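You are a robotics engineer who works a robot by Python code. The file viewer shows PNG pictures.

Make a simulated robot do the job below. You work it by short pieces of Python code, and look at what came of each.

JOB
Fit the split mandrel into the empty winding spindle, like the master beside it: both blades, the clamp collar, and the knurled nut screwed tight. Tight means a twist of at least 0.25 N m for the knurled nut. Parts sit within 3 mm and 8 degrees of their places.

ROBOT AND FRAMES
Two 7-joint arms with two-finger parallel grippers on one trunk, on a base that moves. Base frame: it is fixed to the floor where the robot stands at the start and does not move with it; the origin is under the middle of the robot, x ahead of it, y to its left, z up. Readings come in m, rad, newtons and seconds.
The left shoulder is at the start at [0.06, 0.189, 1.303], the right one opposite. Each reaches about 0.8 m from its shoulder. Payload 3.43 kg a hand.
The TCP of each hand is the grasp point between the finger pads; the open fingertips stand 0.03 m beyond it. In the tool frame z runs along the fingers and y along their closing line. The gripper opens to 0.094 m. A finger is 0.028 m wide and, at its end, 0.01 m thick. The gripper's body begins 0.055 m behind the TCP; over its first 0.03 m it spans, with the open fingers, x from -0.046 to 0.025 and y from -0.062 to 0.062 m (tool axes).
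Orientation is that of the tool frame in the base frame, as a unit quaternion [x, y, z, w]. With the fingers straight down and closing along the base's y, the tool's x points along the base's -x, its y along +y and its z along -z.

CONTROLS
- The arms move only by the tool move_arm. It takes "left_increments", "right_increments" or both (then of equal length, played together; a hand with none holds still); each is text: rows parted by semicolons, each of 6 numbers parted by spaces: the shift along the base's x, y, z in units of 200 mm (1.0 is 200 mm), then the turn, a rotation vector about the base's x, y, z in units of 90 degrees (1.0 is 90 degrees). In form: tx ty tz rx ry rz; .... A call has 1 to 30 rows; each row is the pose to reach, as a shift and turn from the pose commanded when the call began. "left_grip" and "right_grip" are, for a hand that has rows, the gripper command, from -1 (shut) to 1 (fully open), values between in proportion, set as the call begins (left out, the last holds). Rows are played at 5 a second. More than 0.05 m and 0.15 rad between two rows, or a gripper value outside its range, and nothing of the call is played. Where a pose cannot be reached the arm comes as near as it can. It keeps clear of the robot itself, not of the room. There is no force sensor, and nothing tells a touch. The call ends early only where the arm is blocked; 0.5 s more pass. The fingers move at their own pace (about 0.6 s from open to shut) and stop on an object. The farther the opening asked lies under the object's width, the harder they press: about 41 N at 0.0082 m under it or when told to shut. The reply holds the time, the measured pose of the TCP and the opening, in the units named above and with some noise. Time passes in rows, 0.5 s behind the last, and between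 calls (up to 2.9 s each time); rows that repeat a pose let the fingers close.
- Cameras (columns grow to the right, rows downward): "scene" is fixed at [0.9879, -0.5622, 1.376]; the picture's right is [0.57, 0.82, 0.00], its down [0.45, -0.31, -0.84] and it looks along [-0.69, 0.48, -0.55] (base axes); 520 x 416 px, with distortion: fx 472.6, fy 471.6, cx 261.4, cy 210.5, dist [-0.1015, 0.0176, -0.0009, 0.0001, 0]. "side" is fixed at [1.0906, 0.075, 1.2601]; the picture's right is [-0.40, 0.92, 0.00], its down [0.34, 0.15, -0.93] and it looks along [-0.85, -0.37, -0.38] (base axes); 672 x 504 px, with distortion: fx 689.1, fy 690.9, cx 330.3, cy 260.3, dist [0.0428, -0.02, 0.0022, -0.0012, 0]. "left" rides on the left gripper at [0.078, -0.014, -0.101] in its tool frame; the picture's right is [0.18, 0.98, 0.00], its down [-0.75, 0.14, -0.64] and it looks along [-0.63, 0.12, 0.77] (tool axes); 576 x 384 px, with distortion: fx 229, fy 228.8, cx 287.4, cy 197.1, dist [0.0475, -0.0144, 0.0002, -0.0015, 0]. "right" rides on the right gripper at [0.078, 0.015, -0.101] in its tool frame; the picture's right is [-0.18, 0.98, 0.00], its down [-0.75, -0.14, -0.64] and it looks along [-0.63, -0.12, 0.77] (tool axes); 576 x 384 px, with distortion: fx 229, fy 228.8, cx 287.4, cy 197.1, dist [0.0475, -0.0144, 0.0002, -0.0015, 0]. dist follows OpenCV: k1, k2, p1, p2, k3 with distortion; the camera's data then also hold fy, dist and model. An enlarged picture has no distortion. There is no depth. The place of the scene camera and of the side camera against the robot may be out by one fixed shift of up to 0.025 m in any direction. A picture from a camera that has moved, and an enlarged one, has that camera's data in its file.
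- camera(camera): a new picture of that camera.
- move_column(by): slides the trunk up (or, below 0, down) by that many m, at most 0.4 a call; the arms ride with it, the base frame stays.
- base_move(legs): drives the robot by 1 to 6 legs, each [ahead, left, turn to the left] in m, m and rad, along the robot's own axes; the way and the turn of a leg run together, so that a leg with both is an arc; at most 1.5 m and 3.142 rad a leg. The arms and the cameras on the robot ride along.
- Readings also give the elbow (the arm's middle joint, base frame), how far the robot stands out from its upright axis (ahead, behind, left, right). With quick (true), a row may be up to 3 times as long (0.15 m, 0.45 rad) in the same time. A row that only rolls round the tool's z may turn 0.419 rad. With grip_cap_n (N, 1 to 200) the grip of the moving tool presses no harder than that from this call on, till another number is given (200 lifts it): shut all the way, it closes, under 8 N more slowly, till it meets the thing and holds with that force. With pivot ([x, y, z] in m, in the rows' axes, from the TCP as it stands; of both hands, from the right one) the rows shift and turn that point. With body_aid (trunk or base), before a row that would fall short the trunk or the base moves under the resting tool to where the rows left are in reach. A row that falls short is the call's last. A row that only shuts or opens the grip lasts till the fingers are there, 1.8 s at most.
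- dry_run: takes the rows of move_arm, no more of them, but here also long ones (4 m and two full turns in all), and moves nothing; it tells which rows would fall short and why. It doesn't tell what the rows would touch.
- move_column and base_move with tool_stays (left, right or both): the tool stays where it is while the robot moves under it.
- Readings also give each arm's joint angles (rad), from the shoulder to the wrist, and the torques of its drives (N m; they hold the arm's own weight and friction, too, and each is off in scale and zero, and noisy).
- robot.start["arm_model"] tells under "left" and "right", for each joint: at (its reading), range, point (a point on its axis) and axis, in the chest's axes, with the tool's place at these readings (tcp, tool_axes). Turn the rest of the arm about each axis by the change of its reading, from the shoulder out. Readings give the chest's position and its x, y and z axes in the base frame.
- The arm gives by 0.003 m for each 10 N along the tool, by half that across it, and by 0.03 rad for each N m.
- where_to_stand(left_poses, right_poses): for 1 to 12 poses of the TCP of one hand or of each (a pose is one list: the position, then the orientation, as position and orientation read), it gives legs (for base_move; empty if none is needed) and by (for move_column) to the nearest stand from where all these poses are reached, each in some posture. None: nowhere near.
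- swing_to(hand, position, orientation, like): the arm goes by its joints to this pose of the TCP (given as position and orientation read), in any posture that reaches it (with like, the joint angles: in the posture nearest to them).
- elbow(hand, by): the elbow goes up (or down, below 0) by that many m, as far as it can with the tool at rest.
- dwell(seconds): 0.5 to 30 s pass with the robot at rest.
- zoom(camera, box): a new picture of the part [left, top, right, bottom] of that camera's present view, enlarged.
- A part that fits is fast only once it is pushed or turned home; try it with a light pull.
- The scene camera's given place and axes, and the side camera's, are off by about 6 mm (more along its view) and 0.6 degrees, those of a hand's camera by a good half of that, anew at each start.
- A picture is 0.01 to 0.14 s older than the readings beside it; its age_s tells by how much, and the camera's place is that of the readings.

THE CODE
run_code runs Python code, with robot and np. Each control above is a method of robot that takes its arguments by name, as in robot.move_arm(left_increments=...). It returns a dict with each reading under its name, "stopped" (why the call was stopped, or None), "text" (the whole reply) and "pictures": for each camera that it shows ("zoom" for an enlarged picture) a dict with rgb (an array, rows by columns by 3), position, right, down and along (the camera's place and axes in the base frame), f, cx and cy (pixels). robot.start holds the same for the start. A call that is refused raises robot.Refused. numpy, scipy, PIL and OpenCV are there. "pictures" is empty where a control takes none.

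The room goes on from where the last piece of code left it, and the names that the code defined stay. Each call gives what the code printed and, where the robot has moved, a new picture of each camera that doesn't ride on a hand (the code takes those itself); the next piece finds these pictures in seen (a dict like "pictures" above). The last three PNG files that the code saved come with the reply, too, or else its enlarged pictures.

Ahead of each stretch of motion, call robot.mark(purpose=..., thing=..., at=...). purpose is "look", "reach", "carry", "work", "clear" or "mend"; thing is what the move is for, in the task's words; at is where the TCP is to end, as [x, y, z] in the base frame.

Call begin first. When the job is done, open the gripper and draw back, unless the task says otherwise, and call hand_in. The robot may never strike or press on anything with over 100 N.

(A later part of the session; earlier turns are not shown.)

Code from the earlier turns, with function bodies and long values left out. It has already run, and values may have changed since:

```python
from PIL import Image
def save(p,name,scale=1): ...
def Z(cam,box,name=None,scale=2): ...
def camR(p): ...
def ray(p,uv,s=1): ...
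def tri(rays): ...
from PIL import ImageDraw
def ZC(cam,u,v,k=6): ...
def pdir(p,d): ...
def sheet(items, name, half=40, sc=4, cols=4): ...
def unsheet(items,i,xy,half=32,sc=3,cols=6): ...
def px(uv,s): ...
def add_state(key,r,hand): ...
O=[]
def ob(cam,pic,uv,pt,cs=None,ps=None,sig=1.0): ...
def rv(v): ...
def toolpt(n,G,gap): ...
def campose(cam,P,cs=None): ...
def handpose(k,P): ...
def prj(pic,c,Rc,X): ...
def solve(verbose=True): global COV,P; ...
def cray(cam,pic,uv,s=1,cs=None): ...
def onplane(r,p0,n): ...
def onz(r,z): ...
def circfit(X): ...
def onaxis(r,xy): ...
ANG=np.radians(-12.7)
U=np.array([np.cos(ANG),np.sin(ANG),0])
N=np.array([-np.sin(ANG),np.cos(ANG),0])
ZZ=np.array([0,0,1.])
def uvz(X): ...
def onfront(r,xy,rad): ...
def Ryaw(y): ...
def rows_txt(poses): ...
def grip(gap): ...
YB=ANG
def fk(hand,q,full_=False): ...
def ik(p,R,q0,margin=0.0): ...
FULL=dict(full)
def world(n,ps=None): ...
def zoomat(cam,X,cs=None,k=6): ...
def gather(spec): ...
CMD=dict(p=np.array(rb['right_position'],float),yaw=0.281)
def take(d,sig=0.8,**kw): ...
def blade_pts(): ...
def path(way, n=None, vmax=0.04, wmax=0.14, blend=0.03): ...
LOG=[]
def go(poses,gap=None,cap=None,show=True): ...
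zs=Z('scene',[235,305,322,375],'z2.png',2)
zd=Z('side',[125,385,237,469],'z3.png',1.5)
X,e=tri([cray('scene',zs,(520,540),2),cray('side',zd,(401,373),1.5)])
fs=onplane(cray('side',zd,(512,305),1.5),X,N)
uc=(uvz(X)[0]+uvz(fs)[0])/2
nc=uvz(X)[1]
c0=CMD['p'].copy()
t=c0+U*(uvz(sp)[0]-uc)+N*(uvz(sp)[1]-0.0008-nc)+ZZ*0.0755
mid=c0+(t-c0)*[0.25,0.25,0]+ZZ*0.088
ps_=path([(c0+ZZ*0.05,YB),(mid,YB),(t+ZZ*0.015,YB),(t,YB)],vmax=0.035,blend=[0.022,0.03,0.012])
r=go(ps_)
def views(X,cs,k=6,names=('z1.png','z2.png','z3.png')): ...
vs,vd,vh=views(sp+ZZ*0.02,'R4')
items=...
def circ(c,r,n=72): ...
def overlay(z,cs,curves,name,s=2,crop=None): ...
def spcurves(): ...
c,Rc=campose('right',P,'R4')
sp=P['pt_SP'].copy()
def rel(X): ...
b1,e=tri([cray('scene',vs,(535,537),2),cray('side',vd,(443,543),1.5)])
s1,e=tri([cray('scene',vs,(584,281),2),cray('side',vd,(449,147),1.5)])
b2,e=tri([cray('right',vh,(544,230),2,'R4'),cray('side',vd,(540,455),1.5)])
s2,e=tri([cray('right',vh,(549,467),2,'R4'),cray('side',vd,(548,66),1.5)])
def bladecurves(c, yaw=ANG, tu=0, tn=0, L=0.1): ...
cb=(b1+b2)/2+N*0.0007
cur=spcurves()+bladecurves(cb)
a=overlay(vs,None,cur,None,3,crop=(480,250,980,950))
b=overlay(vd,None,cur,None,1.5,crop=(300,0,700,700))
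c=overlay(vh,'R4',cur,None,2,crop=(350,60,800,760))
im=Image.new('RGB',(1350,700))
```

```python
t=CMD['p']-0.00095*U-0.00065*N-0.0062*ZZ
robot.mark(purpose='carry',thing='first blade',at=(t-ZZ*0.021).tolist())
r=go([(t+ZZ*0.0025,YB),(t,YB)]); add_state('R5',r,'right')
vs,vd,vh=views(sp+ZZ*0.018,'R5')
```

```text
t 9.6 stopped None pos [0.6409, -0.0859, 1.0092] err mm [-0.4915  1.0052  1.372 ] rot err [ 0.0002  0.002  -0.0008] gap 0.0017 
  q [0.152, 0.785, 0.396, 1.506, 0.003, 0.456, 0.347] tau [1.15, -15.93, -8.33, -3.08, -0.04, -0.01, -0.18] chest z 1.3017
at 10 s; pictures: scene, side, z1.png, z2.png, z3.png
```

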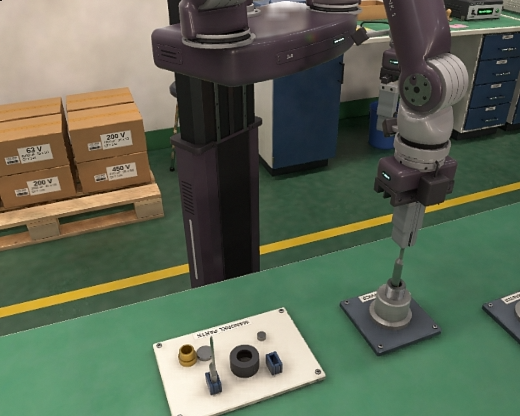

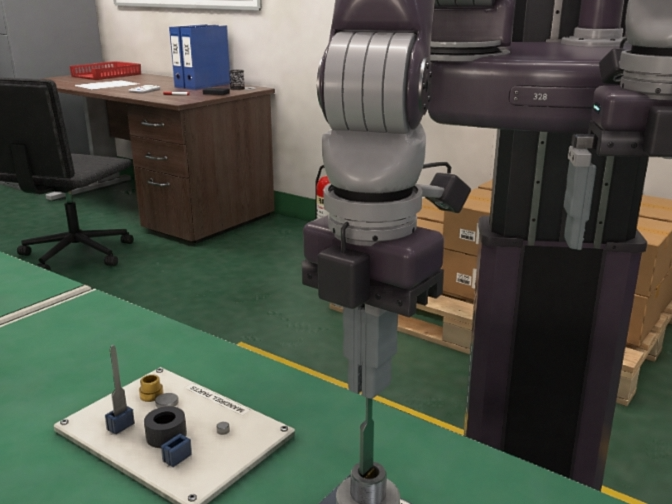

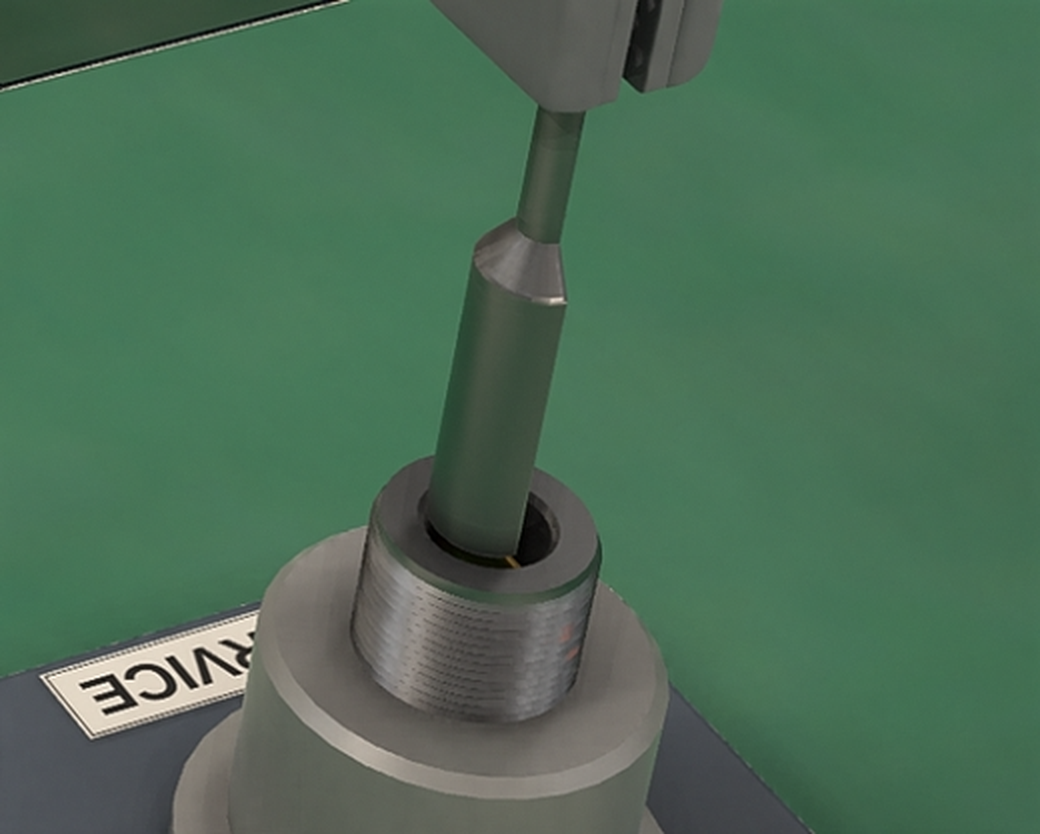

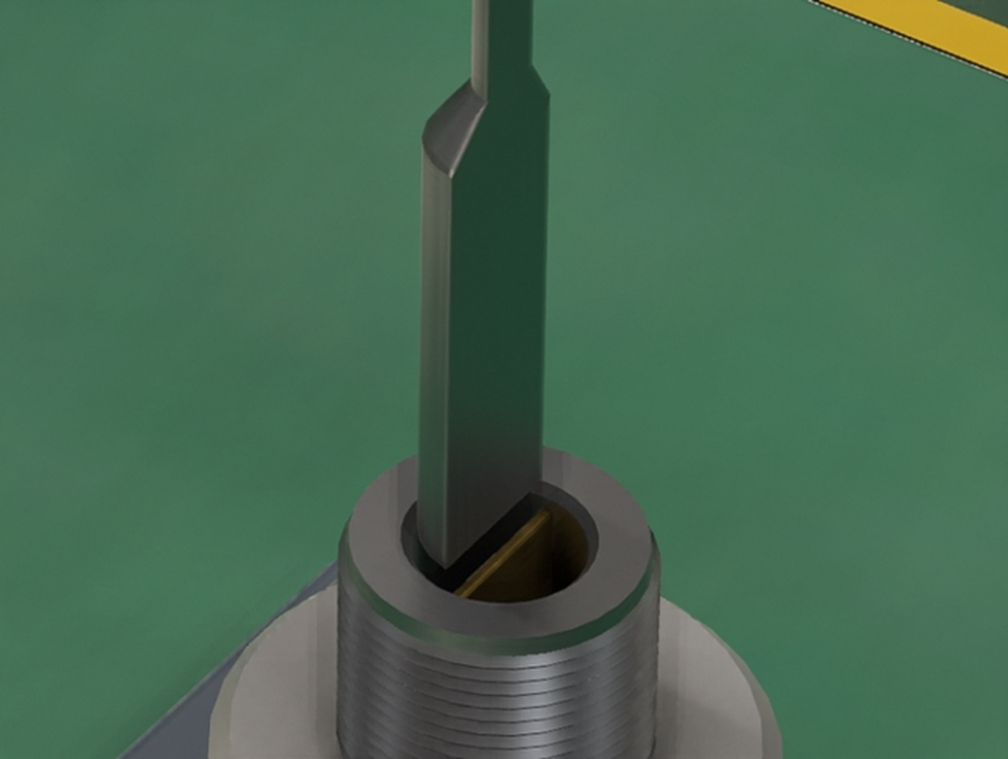

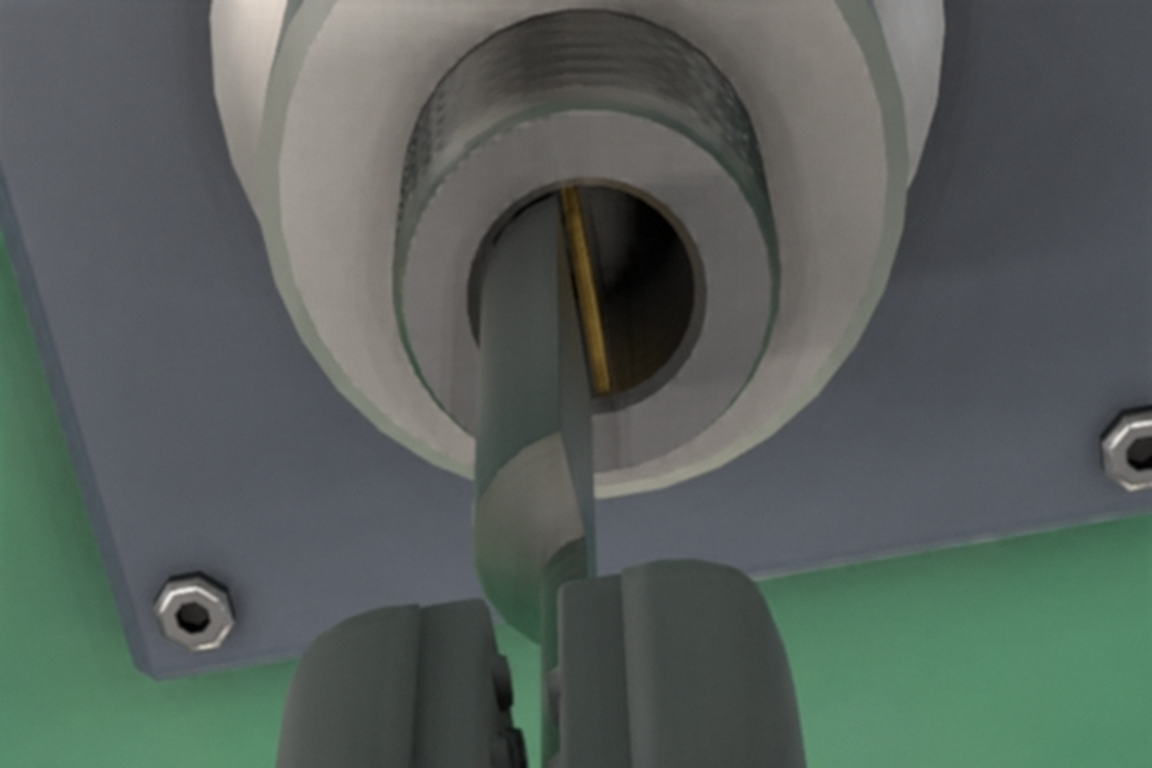

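```python
b1,e=tri([cray('scene',vs,(517,556),2),cray('side',vd,(446,570),1.5)]); print('bottom +U',rel(b1),e)
s1,e=tri([cray('scene',vs,(567,301),2),cray('side',vd,(452,176),1.5)]); print('shoulder +U',rel(s1),e)
rb1=rel(b1)
if abs(rb1[0]-7.9)<0.4 and abs(rb1[1]+0.95)<0.4:
    t=CMD['p']-0.008*ZZ
    r=go([(t+ZZ*0.0055,YB),(t+ZZ*0.003,YB),(t,YB)]); add_state('R6',r,'right')
    vs,vd,vh=views(sp+ZZ*0.018,'R6')
```

```text
bottom +U [ 7.3918 -0.9355  0.6978] [0.0, 0.0]
shoulder +U [ 7.2421 -1.0976 43.7698] [0.0001, 0.0001]
at 10 s; pictures: none, as the robot has not moved
```

```python
t=CMD['p']-0.009*ZZ+0.0004*U
r=go([(t+ZZ*0.008,YB),(t+ZZ*0.006,YB),(t+ZZ*0.003,YB),(t,YB)]); add_state('R6',r,'right')
vs,vd,vh=views(sp+ZZ*0.018,'R6')
```

```text
t 10.7 stopped None pos [0.6417, -0.0862, 0.9997] err mm [-0.0817  0.7931  0.872 ] rot err [ 0.0002  0.002  -0.0008] gap 0.0017 
  q [0.152, 0.808, 0.401, 1.492, 0.002, 0.44, 0.347] tau [0.77, -15.7, -8.61, -3.4, -0.02, 0.03, -0.17] chest z 1.3017
at 11 s; pictures: scene, side, z1.png, z2.png, z3.png
```

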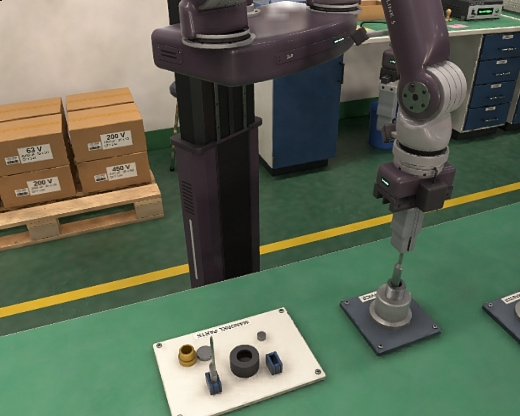

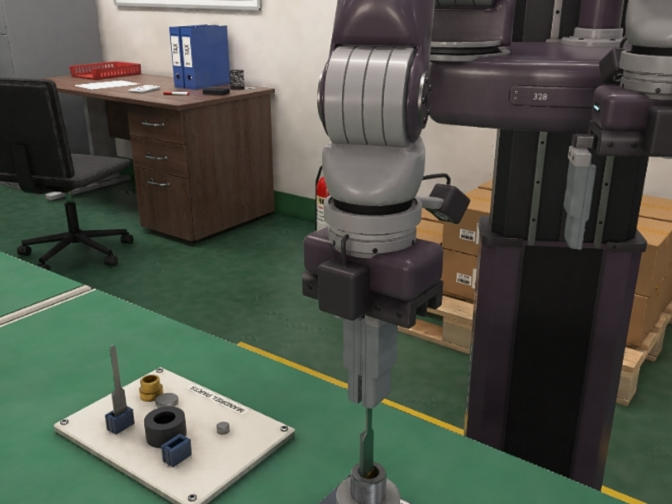

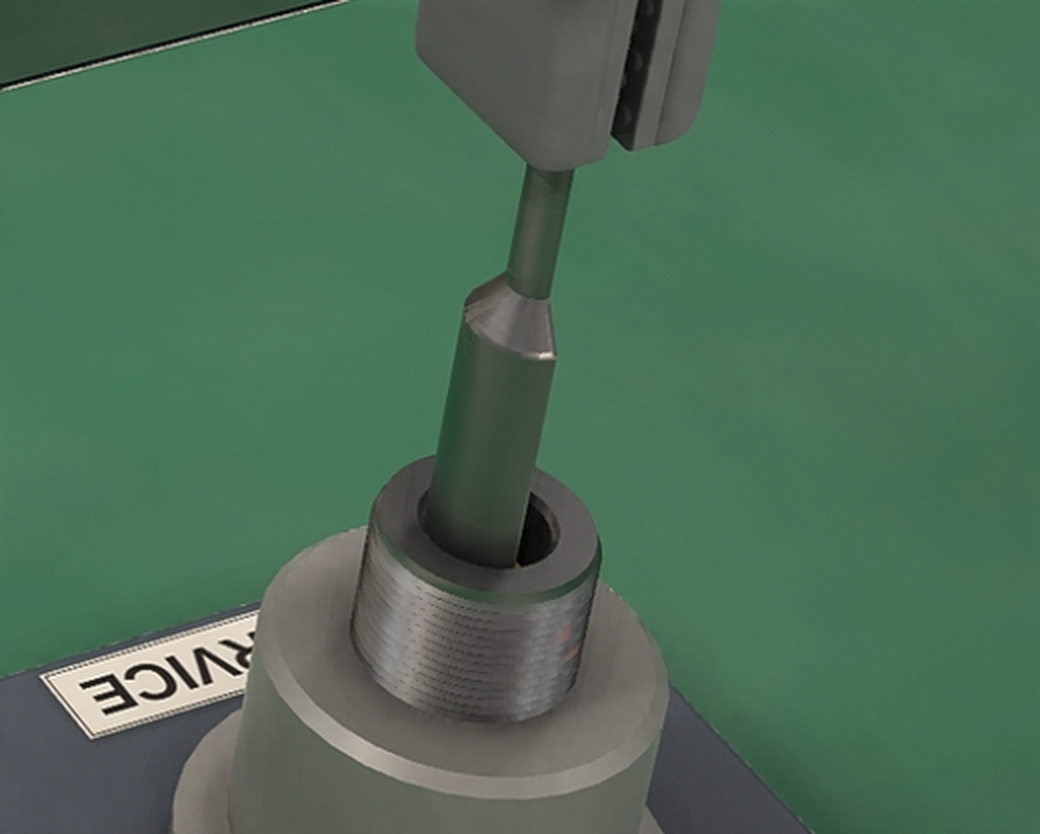

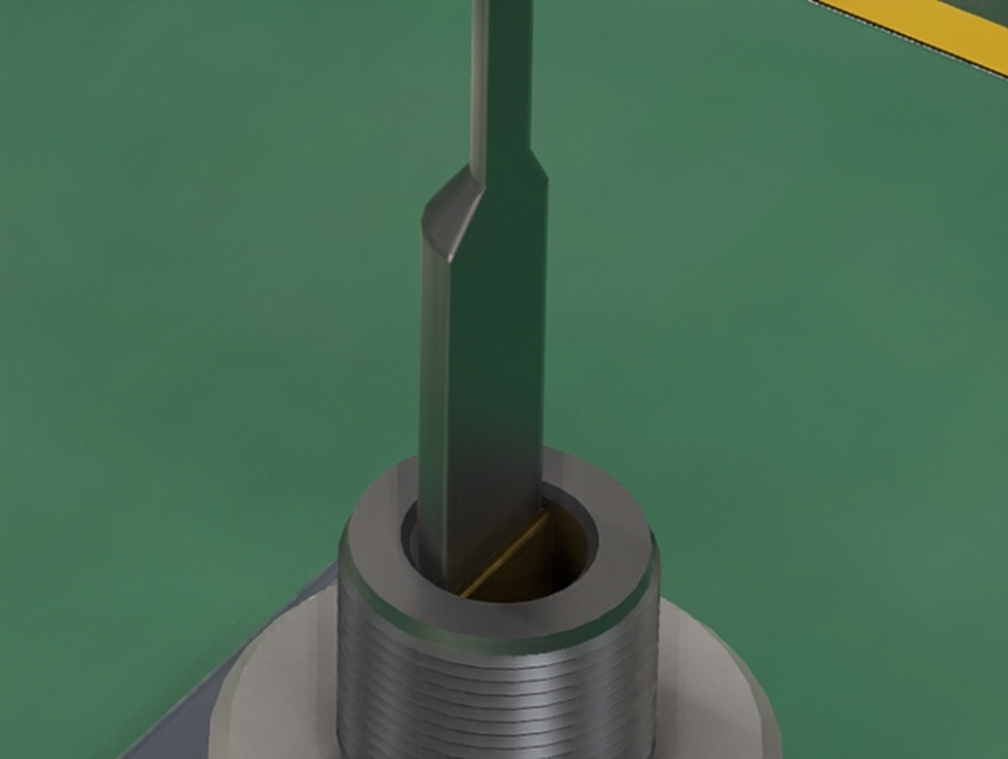

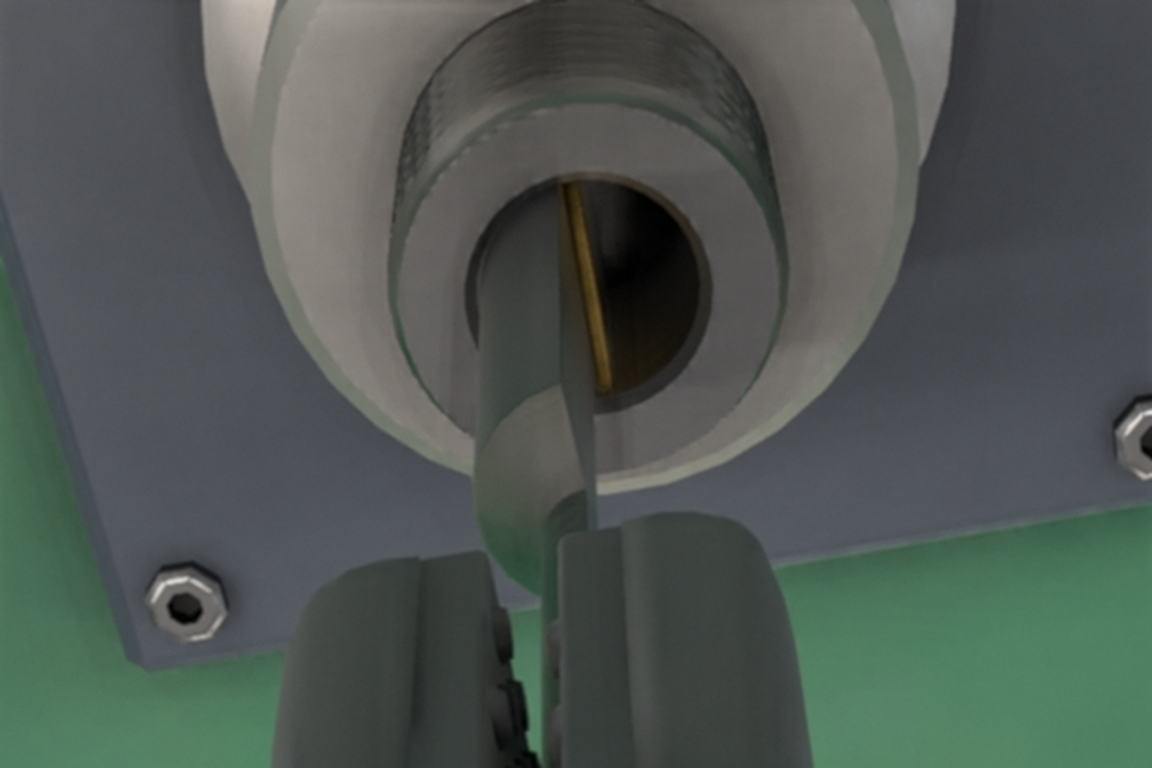

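```python
s1,e=tri([cray('scene',vs,(556,357),2),cray('side',vd,(450,261),1.5)]); print('shoulder +U',rel(s1),e)
t=CMD['p']-0.0135*ZZ
r=go([(t+ZZ*0.009,YB),(t+ZZ*0.0045,YB),(t+ZZ*0.0015,YB),(t,YB)]); add_state('R7',r,'right')
vs,vd,vh=views(sp+ZZ*0.018,'R7')
```

```text
shoulder +U [ 7.3201 -1.1251 34.6492] [0.0001, 0.0001]
t 11.7 stopped None pos [0.6417, -0.0863, 0.9871] err mm [-0.0817  0.6931  1.772 ] rot err [ 0.0002  0.002  -0.0008] gap 0.0017 
  q [0.152, 0.841, 0.407, 1.471, 0.003, 0.424, 0.346] tau [1.22, -15.15, -8.36, -3.05, -0.04, 0.13, -0.14] chest z 1.3017
at 12 s; pictures: scene, side, z1.png, z2.png, z3.png
```

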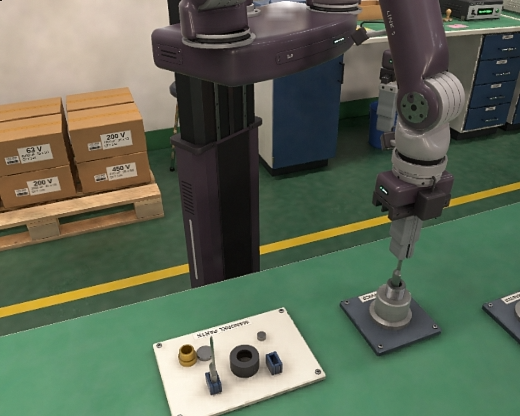

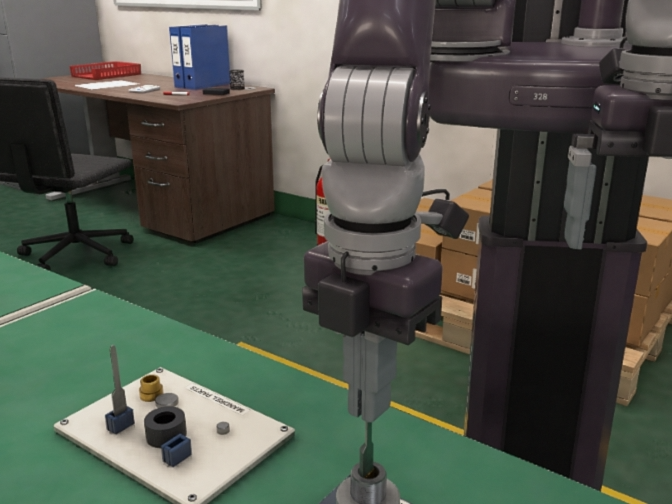

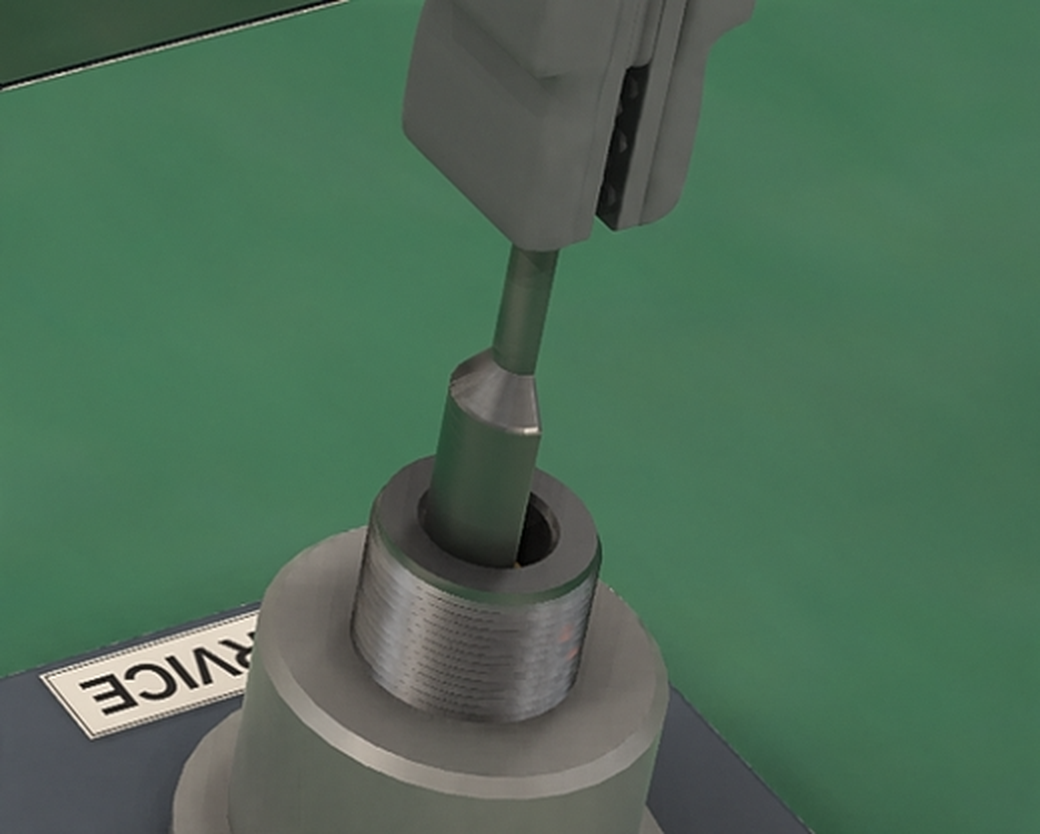

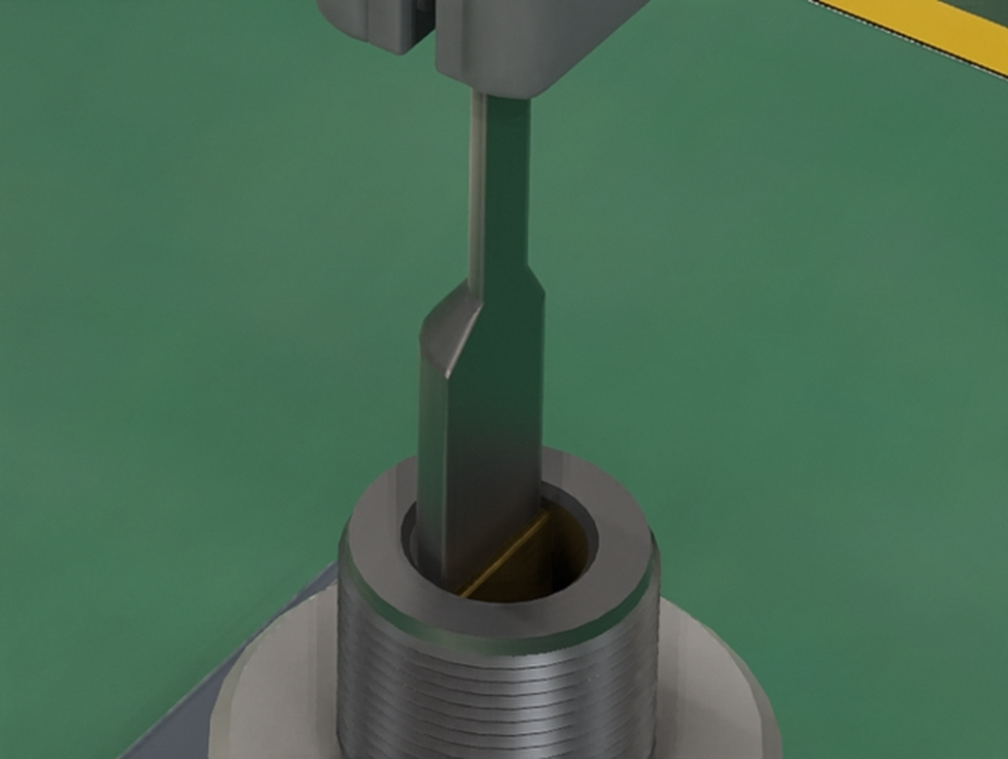

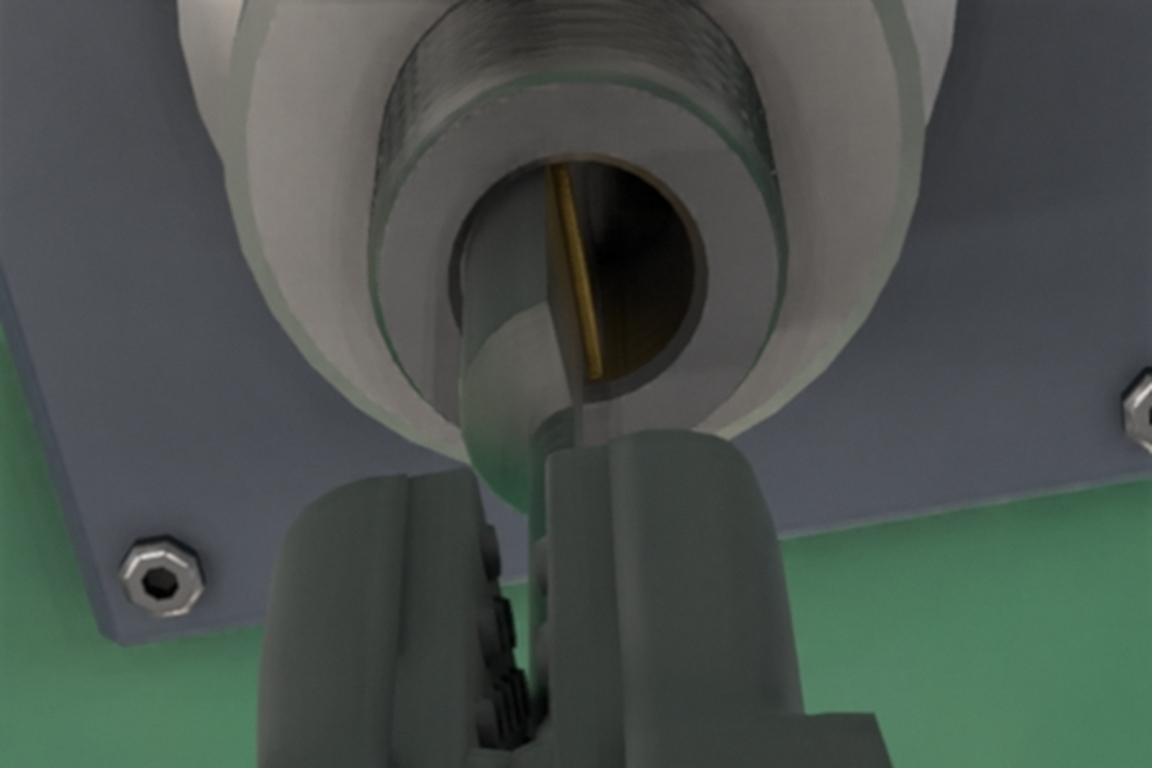

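```python
s1,e=tri([cray('scene',vs,(541,433),2),cray('side',vd,(447,377),1.5)]); print('shoulder +U',rel(s1),e)
f1_,e=tri([cray('scene',vs,(614,231),2),cray('side',vd,(436,72),1.5)]); print('finger',rel(f1_),e)
for c,y,rr in LOG: print(c,rr['right_position'],rr['right_joint torques'])
print(blade_pts())
```

```text
shoulder +U [ 7.4391 -1.1738 22.0473] [0.0001, 0.0001]
finger [11.6985  0.0825 57.9208] [0.0001, 0.0001]
[ 0.6189 -0.2979  0.9385] [0.6186, -0.2974, 0.9391] [0.84, -15.85, -8.33, -2.77, -0.07, 0.11, -0.17]
[ 0.621  -0.2973  0.9385] [0.6208, -0.2976, 0.9395] [0.81, -16.04, -8.3, -3.1, -0.09, 0.06, -0.14]
[ 0.621  -0.2973  0.9385] [0.6212, -0.2971, 0.94] [1.04, -16.0, -8.59, -3.3, -0.04, 0.04, -0.19]
[ 0.6425 -0.0865  1.014 ] [0.6419, -0.087, 1.0149] [0.87, -16.06, -8.29, -2.96, -0.03, -0.01, -0.2]
[ 0.6414 -0.0869  1.0078] [0.6409, -0.0859, 1.0092] [1.15, -15.93, -8.33, -3.08, -0.04, -0.01, -0.18]
[ 0.6418 -0.087   0.9988] [0.6417, -0.0862, 0.9997] [0.77, -15.7, -8.61, -3.4, -0.02, 0.03, -0.17]
[ 0.6418 -0.087   0.9853] [0.6417, -0.0863, 0.9871] [1.22, -15.15, -8.36, -3.05, -0.04, 0.13, -0.14]
{'A': [array([ 0.67  , -0.2421,  0.9303]), array([ 0.6781, -0.243 ,  0.8735])], 'B': [array([ 0.6699, -0.1523,  0.9303]), array([ 0.6781, -0.1531,  0.8736])]}
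at 12 s; pictures: none, as the robot has not moved
```

```python
c0=CMD['p'].copy()
robot.mark(purpose='clear',thing='first blade',at=(c0+ZZ*0.04).tolist())
r=go([(c0,YB)],gap=0.026)
gA=U*0.6705+N*(-0.2438)+ZZ*0.948
robot.mark(purpose='reach',thing='second blade',at=gA.tolist())
ps_=path([(c0+ZZ*0.048,YB),(gA+ZZ*0.045,YB),(gA,YB)],vmax=0.04,blend=[0.02,0.025])
print(len(ps_))
r=go(ps_); add_state('R8',r,'right')
vs,vd,vh=views(gA-ZZ*0.045,'R8')
zb=zoomat('side',sp+ZZ*0.04)[0]
```

```text
t 12.4 stopped None pos [0.642, -0.0863, 0.9868] err mm [0.2183 0.6931 1.472 ] rot err [ 0.0024  0.0038 -0.0008] gap 0.0262 
  q [0.152, 0.846, 0.407, 1.466, 0.005, 0.426, 0.342] tau [0.86, -15.97, -7.92, -2.89, -0.03, -0.05, -0.21] chest z 1.3016
12
t 15.2 stopped None pos [0.5999, -0.3864, 0.9492] err mm [-0.5974 -1.1578  1.2   ] rot err [ 0.0024  0.0038 -0.0008] gap 0.0262 
  q [0.855, 1.012, 0.377, 1.283, 0.0, 0.471, -0.354] tau [0.95, -17.08, -8.28, -2.96, -0.08, -0.02, -0.17] chest z 1.3034
at 15 s; pictures: scene, side, z1.png, z2.png, z3.png
```

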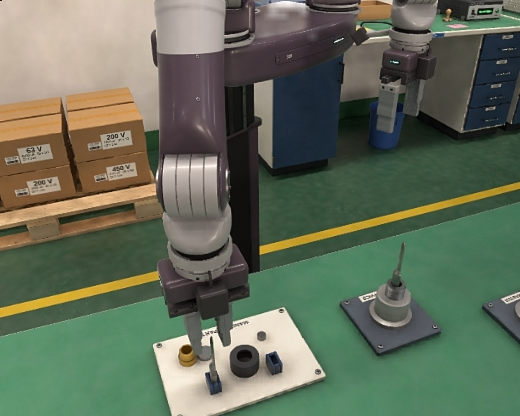

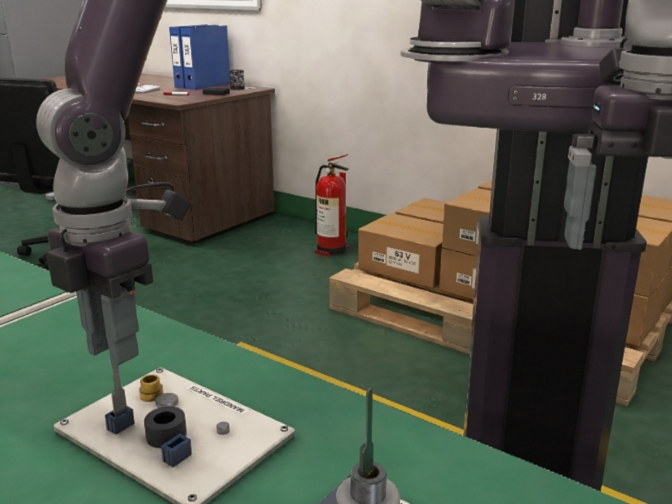

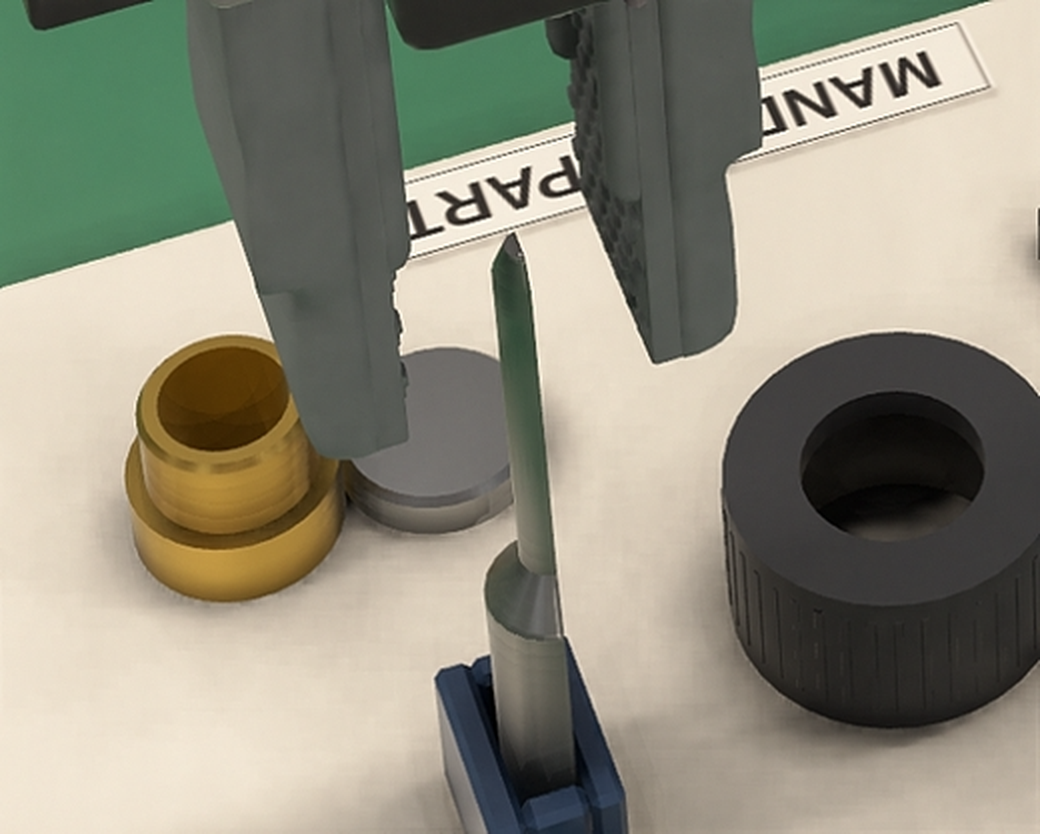

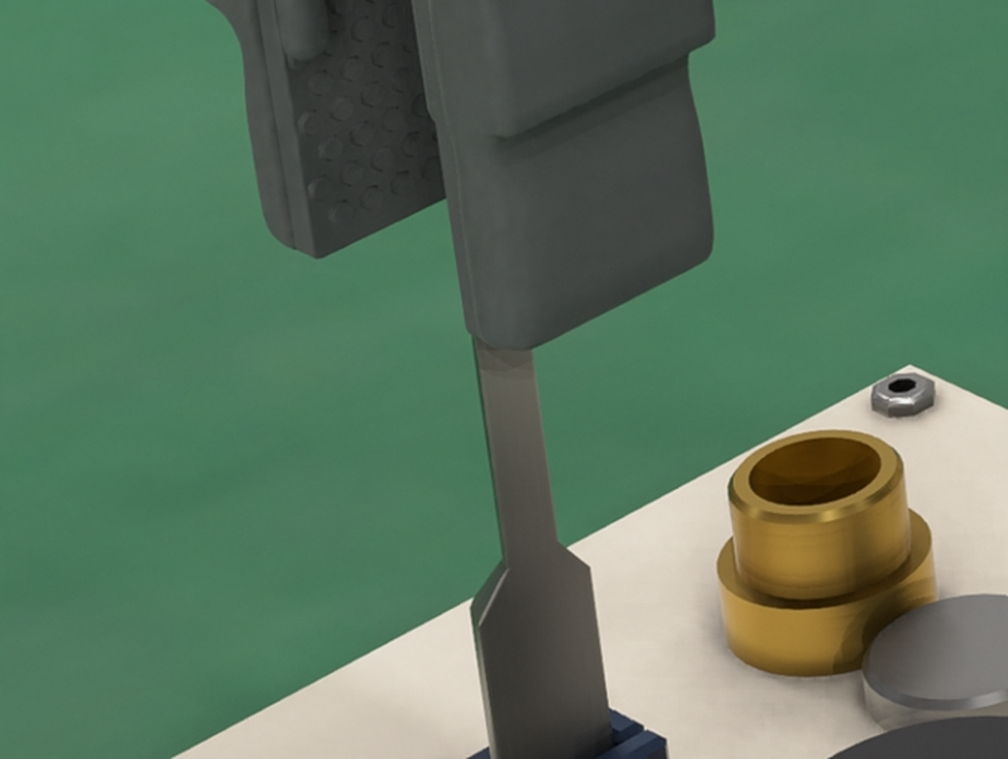

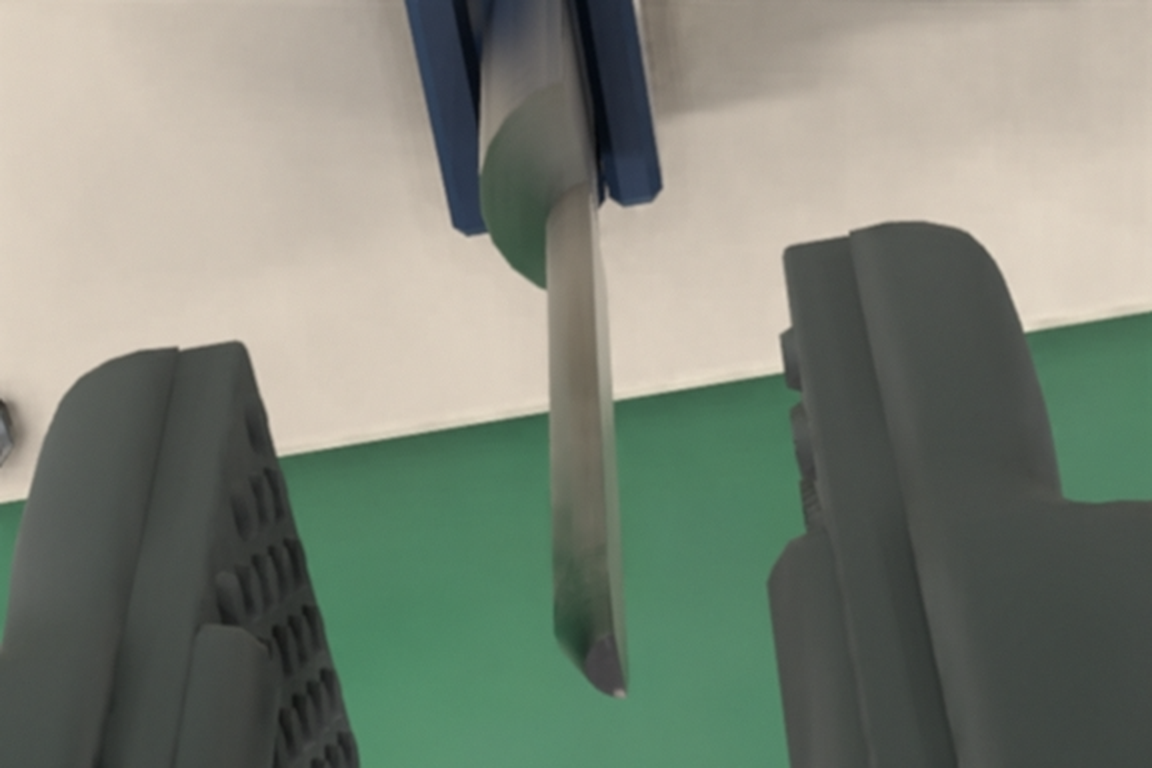

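```python
fa,e=tri([cray('scene',vs,(408,441),2),cray('side',vd,(318,259),1.5)]); print('finger -',uvz(fa),e)
fb,e=tri([cray('scene',vs,(654,364),2),cray('side',vd,(467,332),1.5)]); print('finger +',uvz(fb),e)
print('mid',uvz((fa+fb)/2)-[0.0136,0,0])
tp,e=tri([cray('scene',vs,(517,243),2),cray('right',vh,(621,693),2,'R8')]); print('tip',uvz(tp),e)
b1s=zoomat('scene',sp+ZZ*0.045)[0]; b1d=zoomat('side',sp+ZZ*0.05,k=5)[0]
FULL['left']=robot.camera(camera='left')['pictures']['left']
b1l=zoomat('left',sp+ZZ*0.04,'L1',k=5)[0]
save(b1s,'z1.png',2); save(b1d,'z2.png',1.5); save(b1l,'z3.png',2)
```

```text
finger - [ 0.6821 -0.2588  0.9187] [0.0001, 0.0001]
finger + [ 0.6823 -0.2309  0.919 ] [0.0001, 0.0001]
mid [ 0.6686 -0.2449  0.9189]
tip [ 0.6724 -0.2425  0.933 ] [0.0002, 0.0002]
at 15 s; pictures: z1.png, z2.png, z3.png
```

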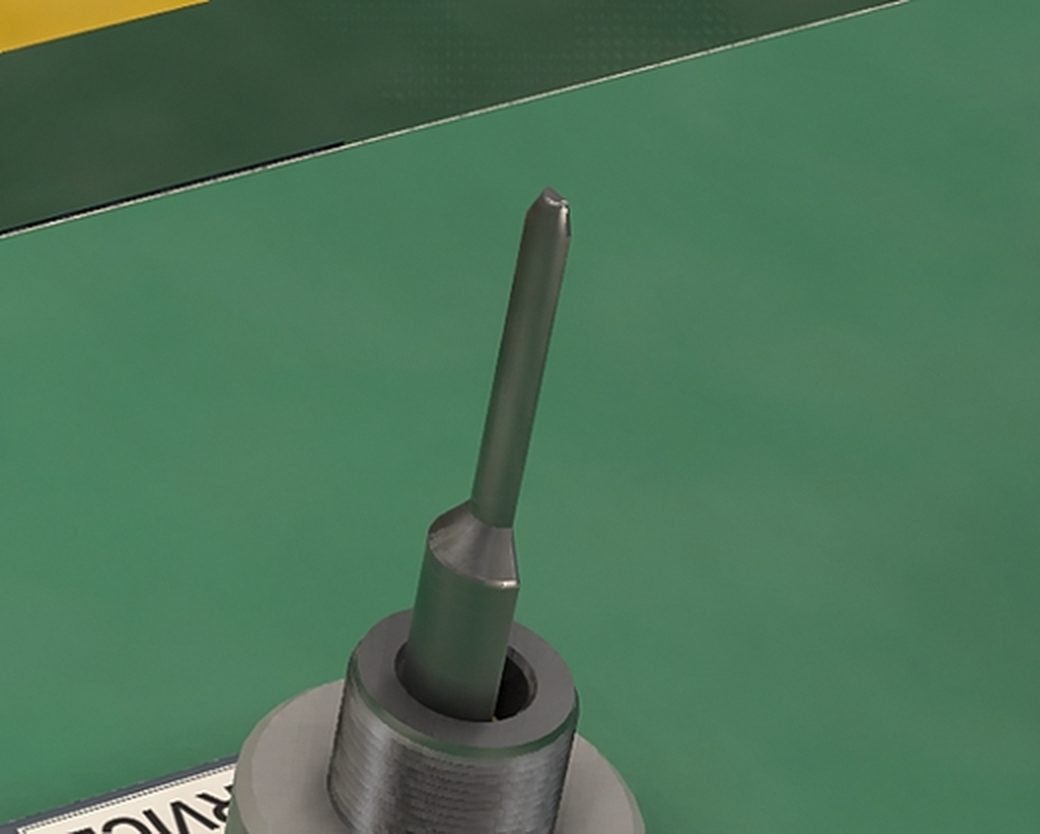

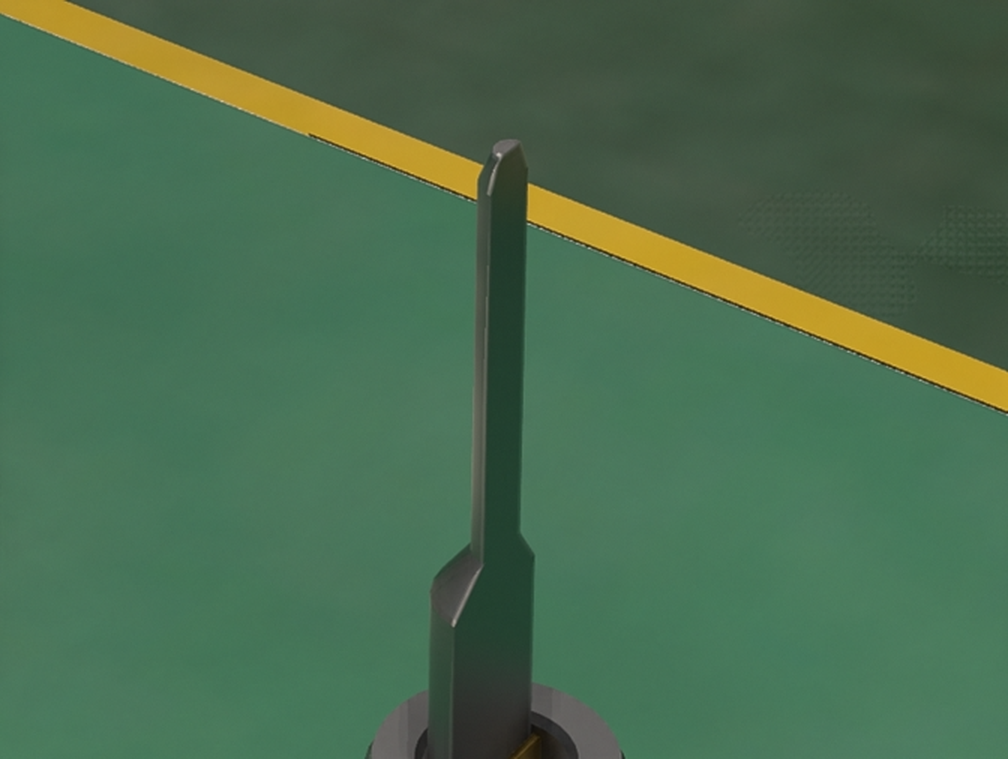

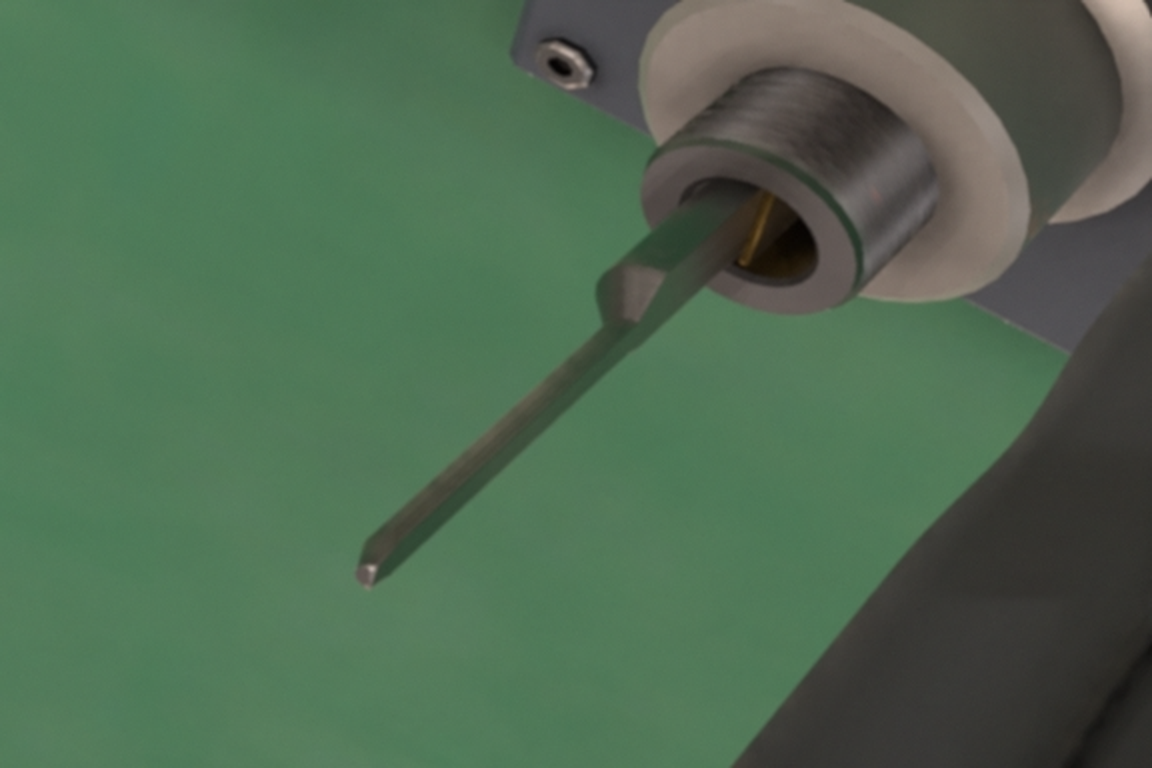

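```python
t1,e=tri([cray('scene',b1s,(557,196),2),cray('side',b1d,(511,147),1.5)]); print('tip1',rel(t1),e)
s1,e=tri([cray('scene',b1s,(519,585),2),cray('side',b1d,(455,627),1.5)]); print('sh1',rel(s1),e)
t=CMD['p']+0.0012*U+0.0008*N
robot.mark(purpose='reach',thing='second blade',at=t.tolist())
r=go([(t,YB)])
r=go([(t,YB)],gap=0.0,cap=25); add_state('R9',r,'right')
vs,vd,vh=views(gA-ZZ*0.06,'R9')
```

```text
tip1 [-0.6885 -0.2604 78.936 ] [0.0002, 0.0002]
sh1 [ 7.2637 -0.9842 21.8629] [0.0, 0.0]
t 15.9 stopped None pos [0.6011, -0.3845, 0.949] err mm [-0.7439  0.2256  1.    ] rot err [ 0.0024  0.0038 -0.0008] gap 0.0262 
  q [0.85, 1.014, 0.377, 1.281, -0.002, 0.473, -0.349] tau [1.24, -16.28, -8.95, -3.46, 0.02, 0.1, -0.2] chest z 1.3034
t 17.4 stopped None pos [0.6016, -0.3845, 0.9493] err mm [-0.2439  0.2256  1.3   ] rot err [ 0.0007  0.006  -0.0027] gap 0.0023 
  q [0.848, 1.012, 0.377, 1.281, -0.007, 0.473, -0.34] tau [0.62, -16.38, -7.94, -2.73, 0.0, 0.18, -0.19] chest z 1.3034
at 17 s; pictures: scene, side, z1.png, z2.png, z3.png
```

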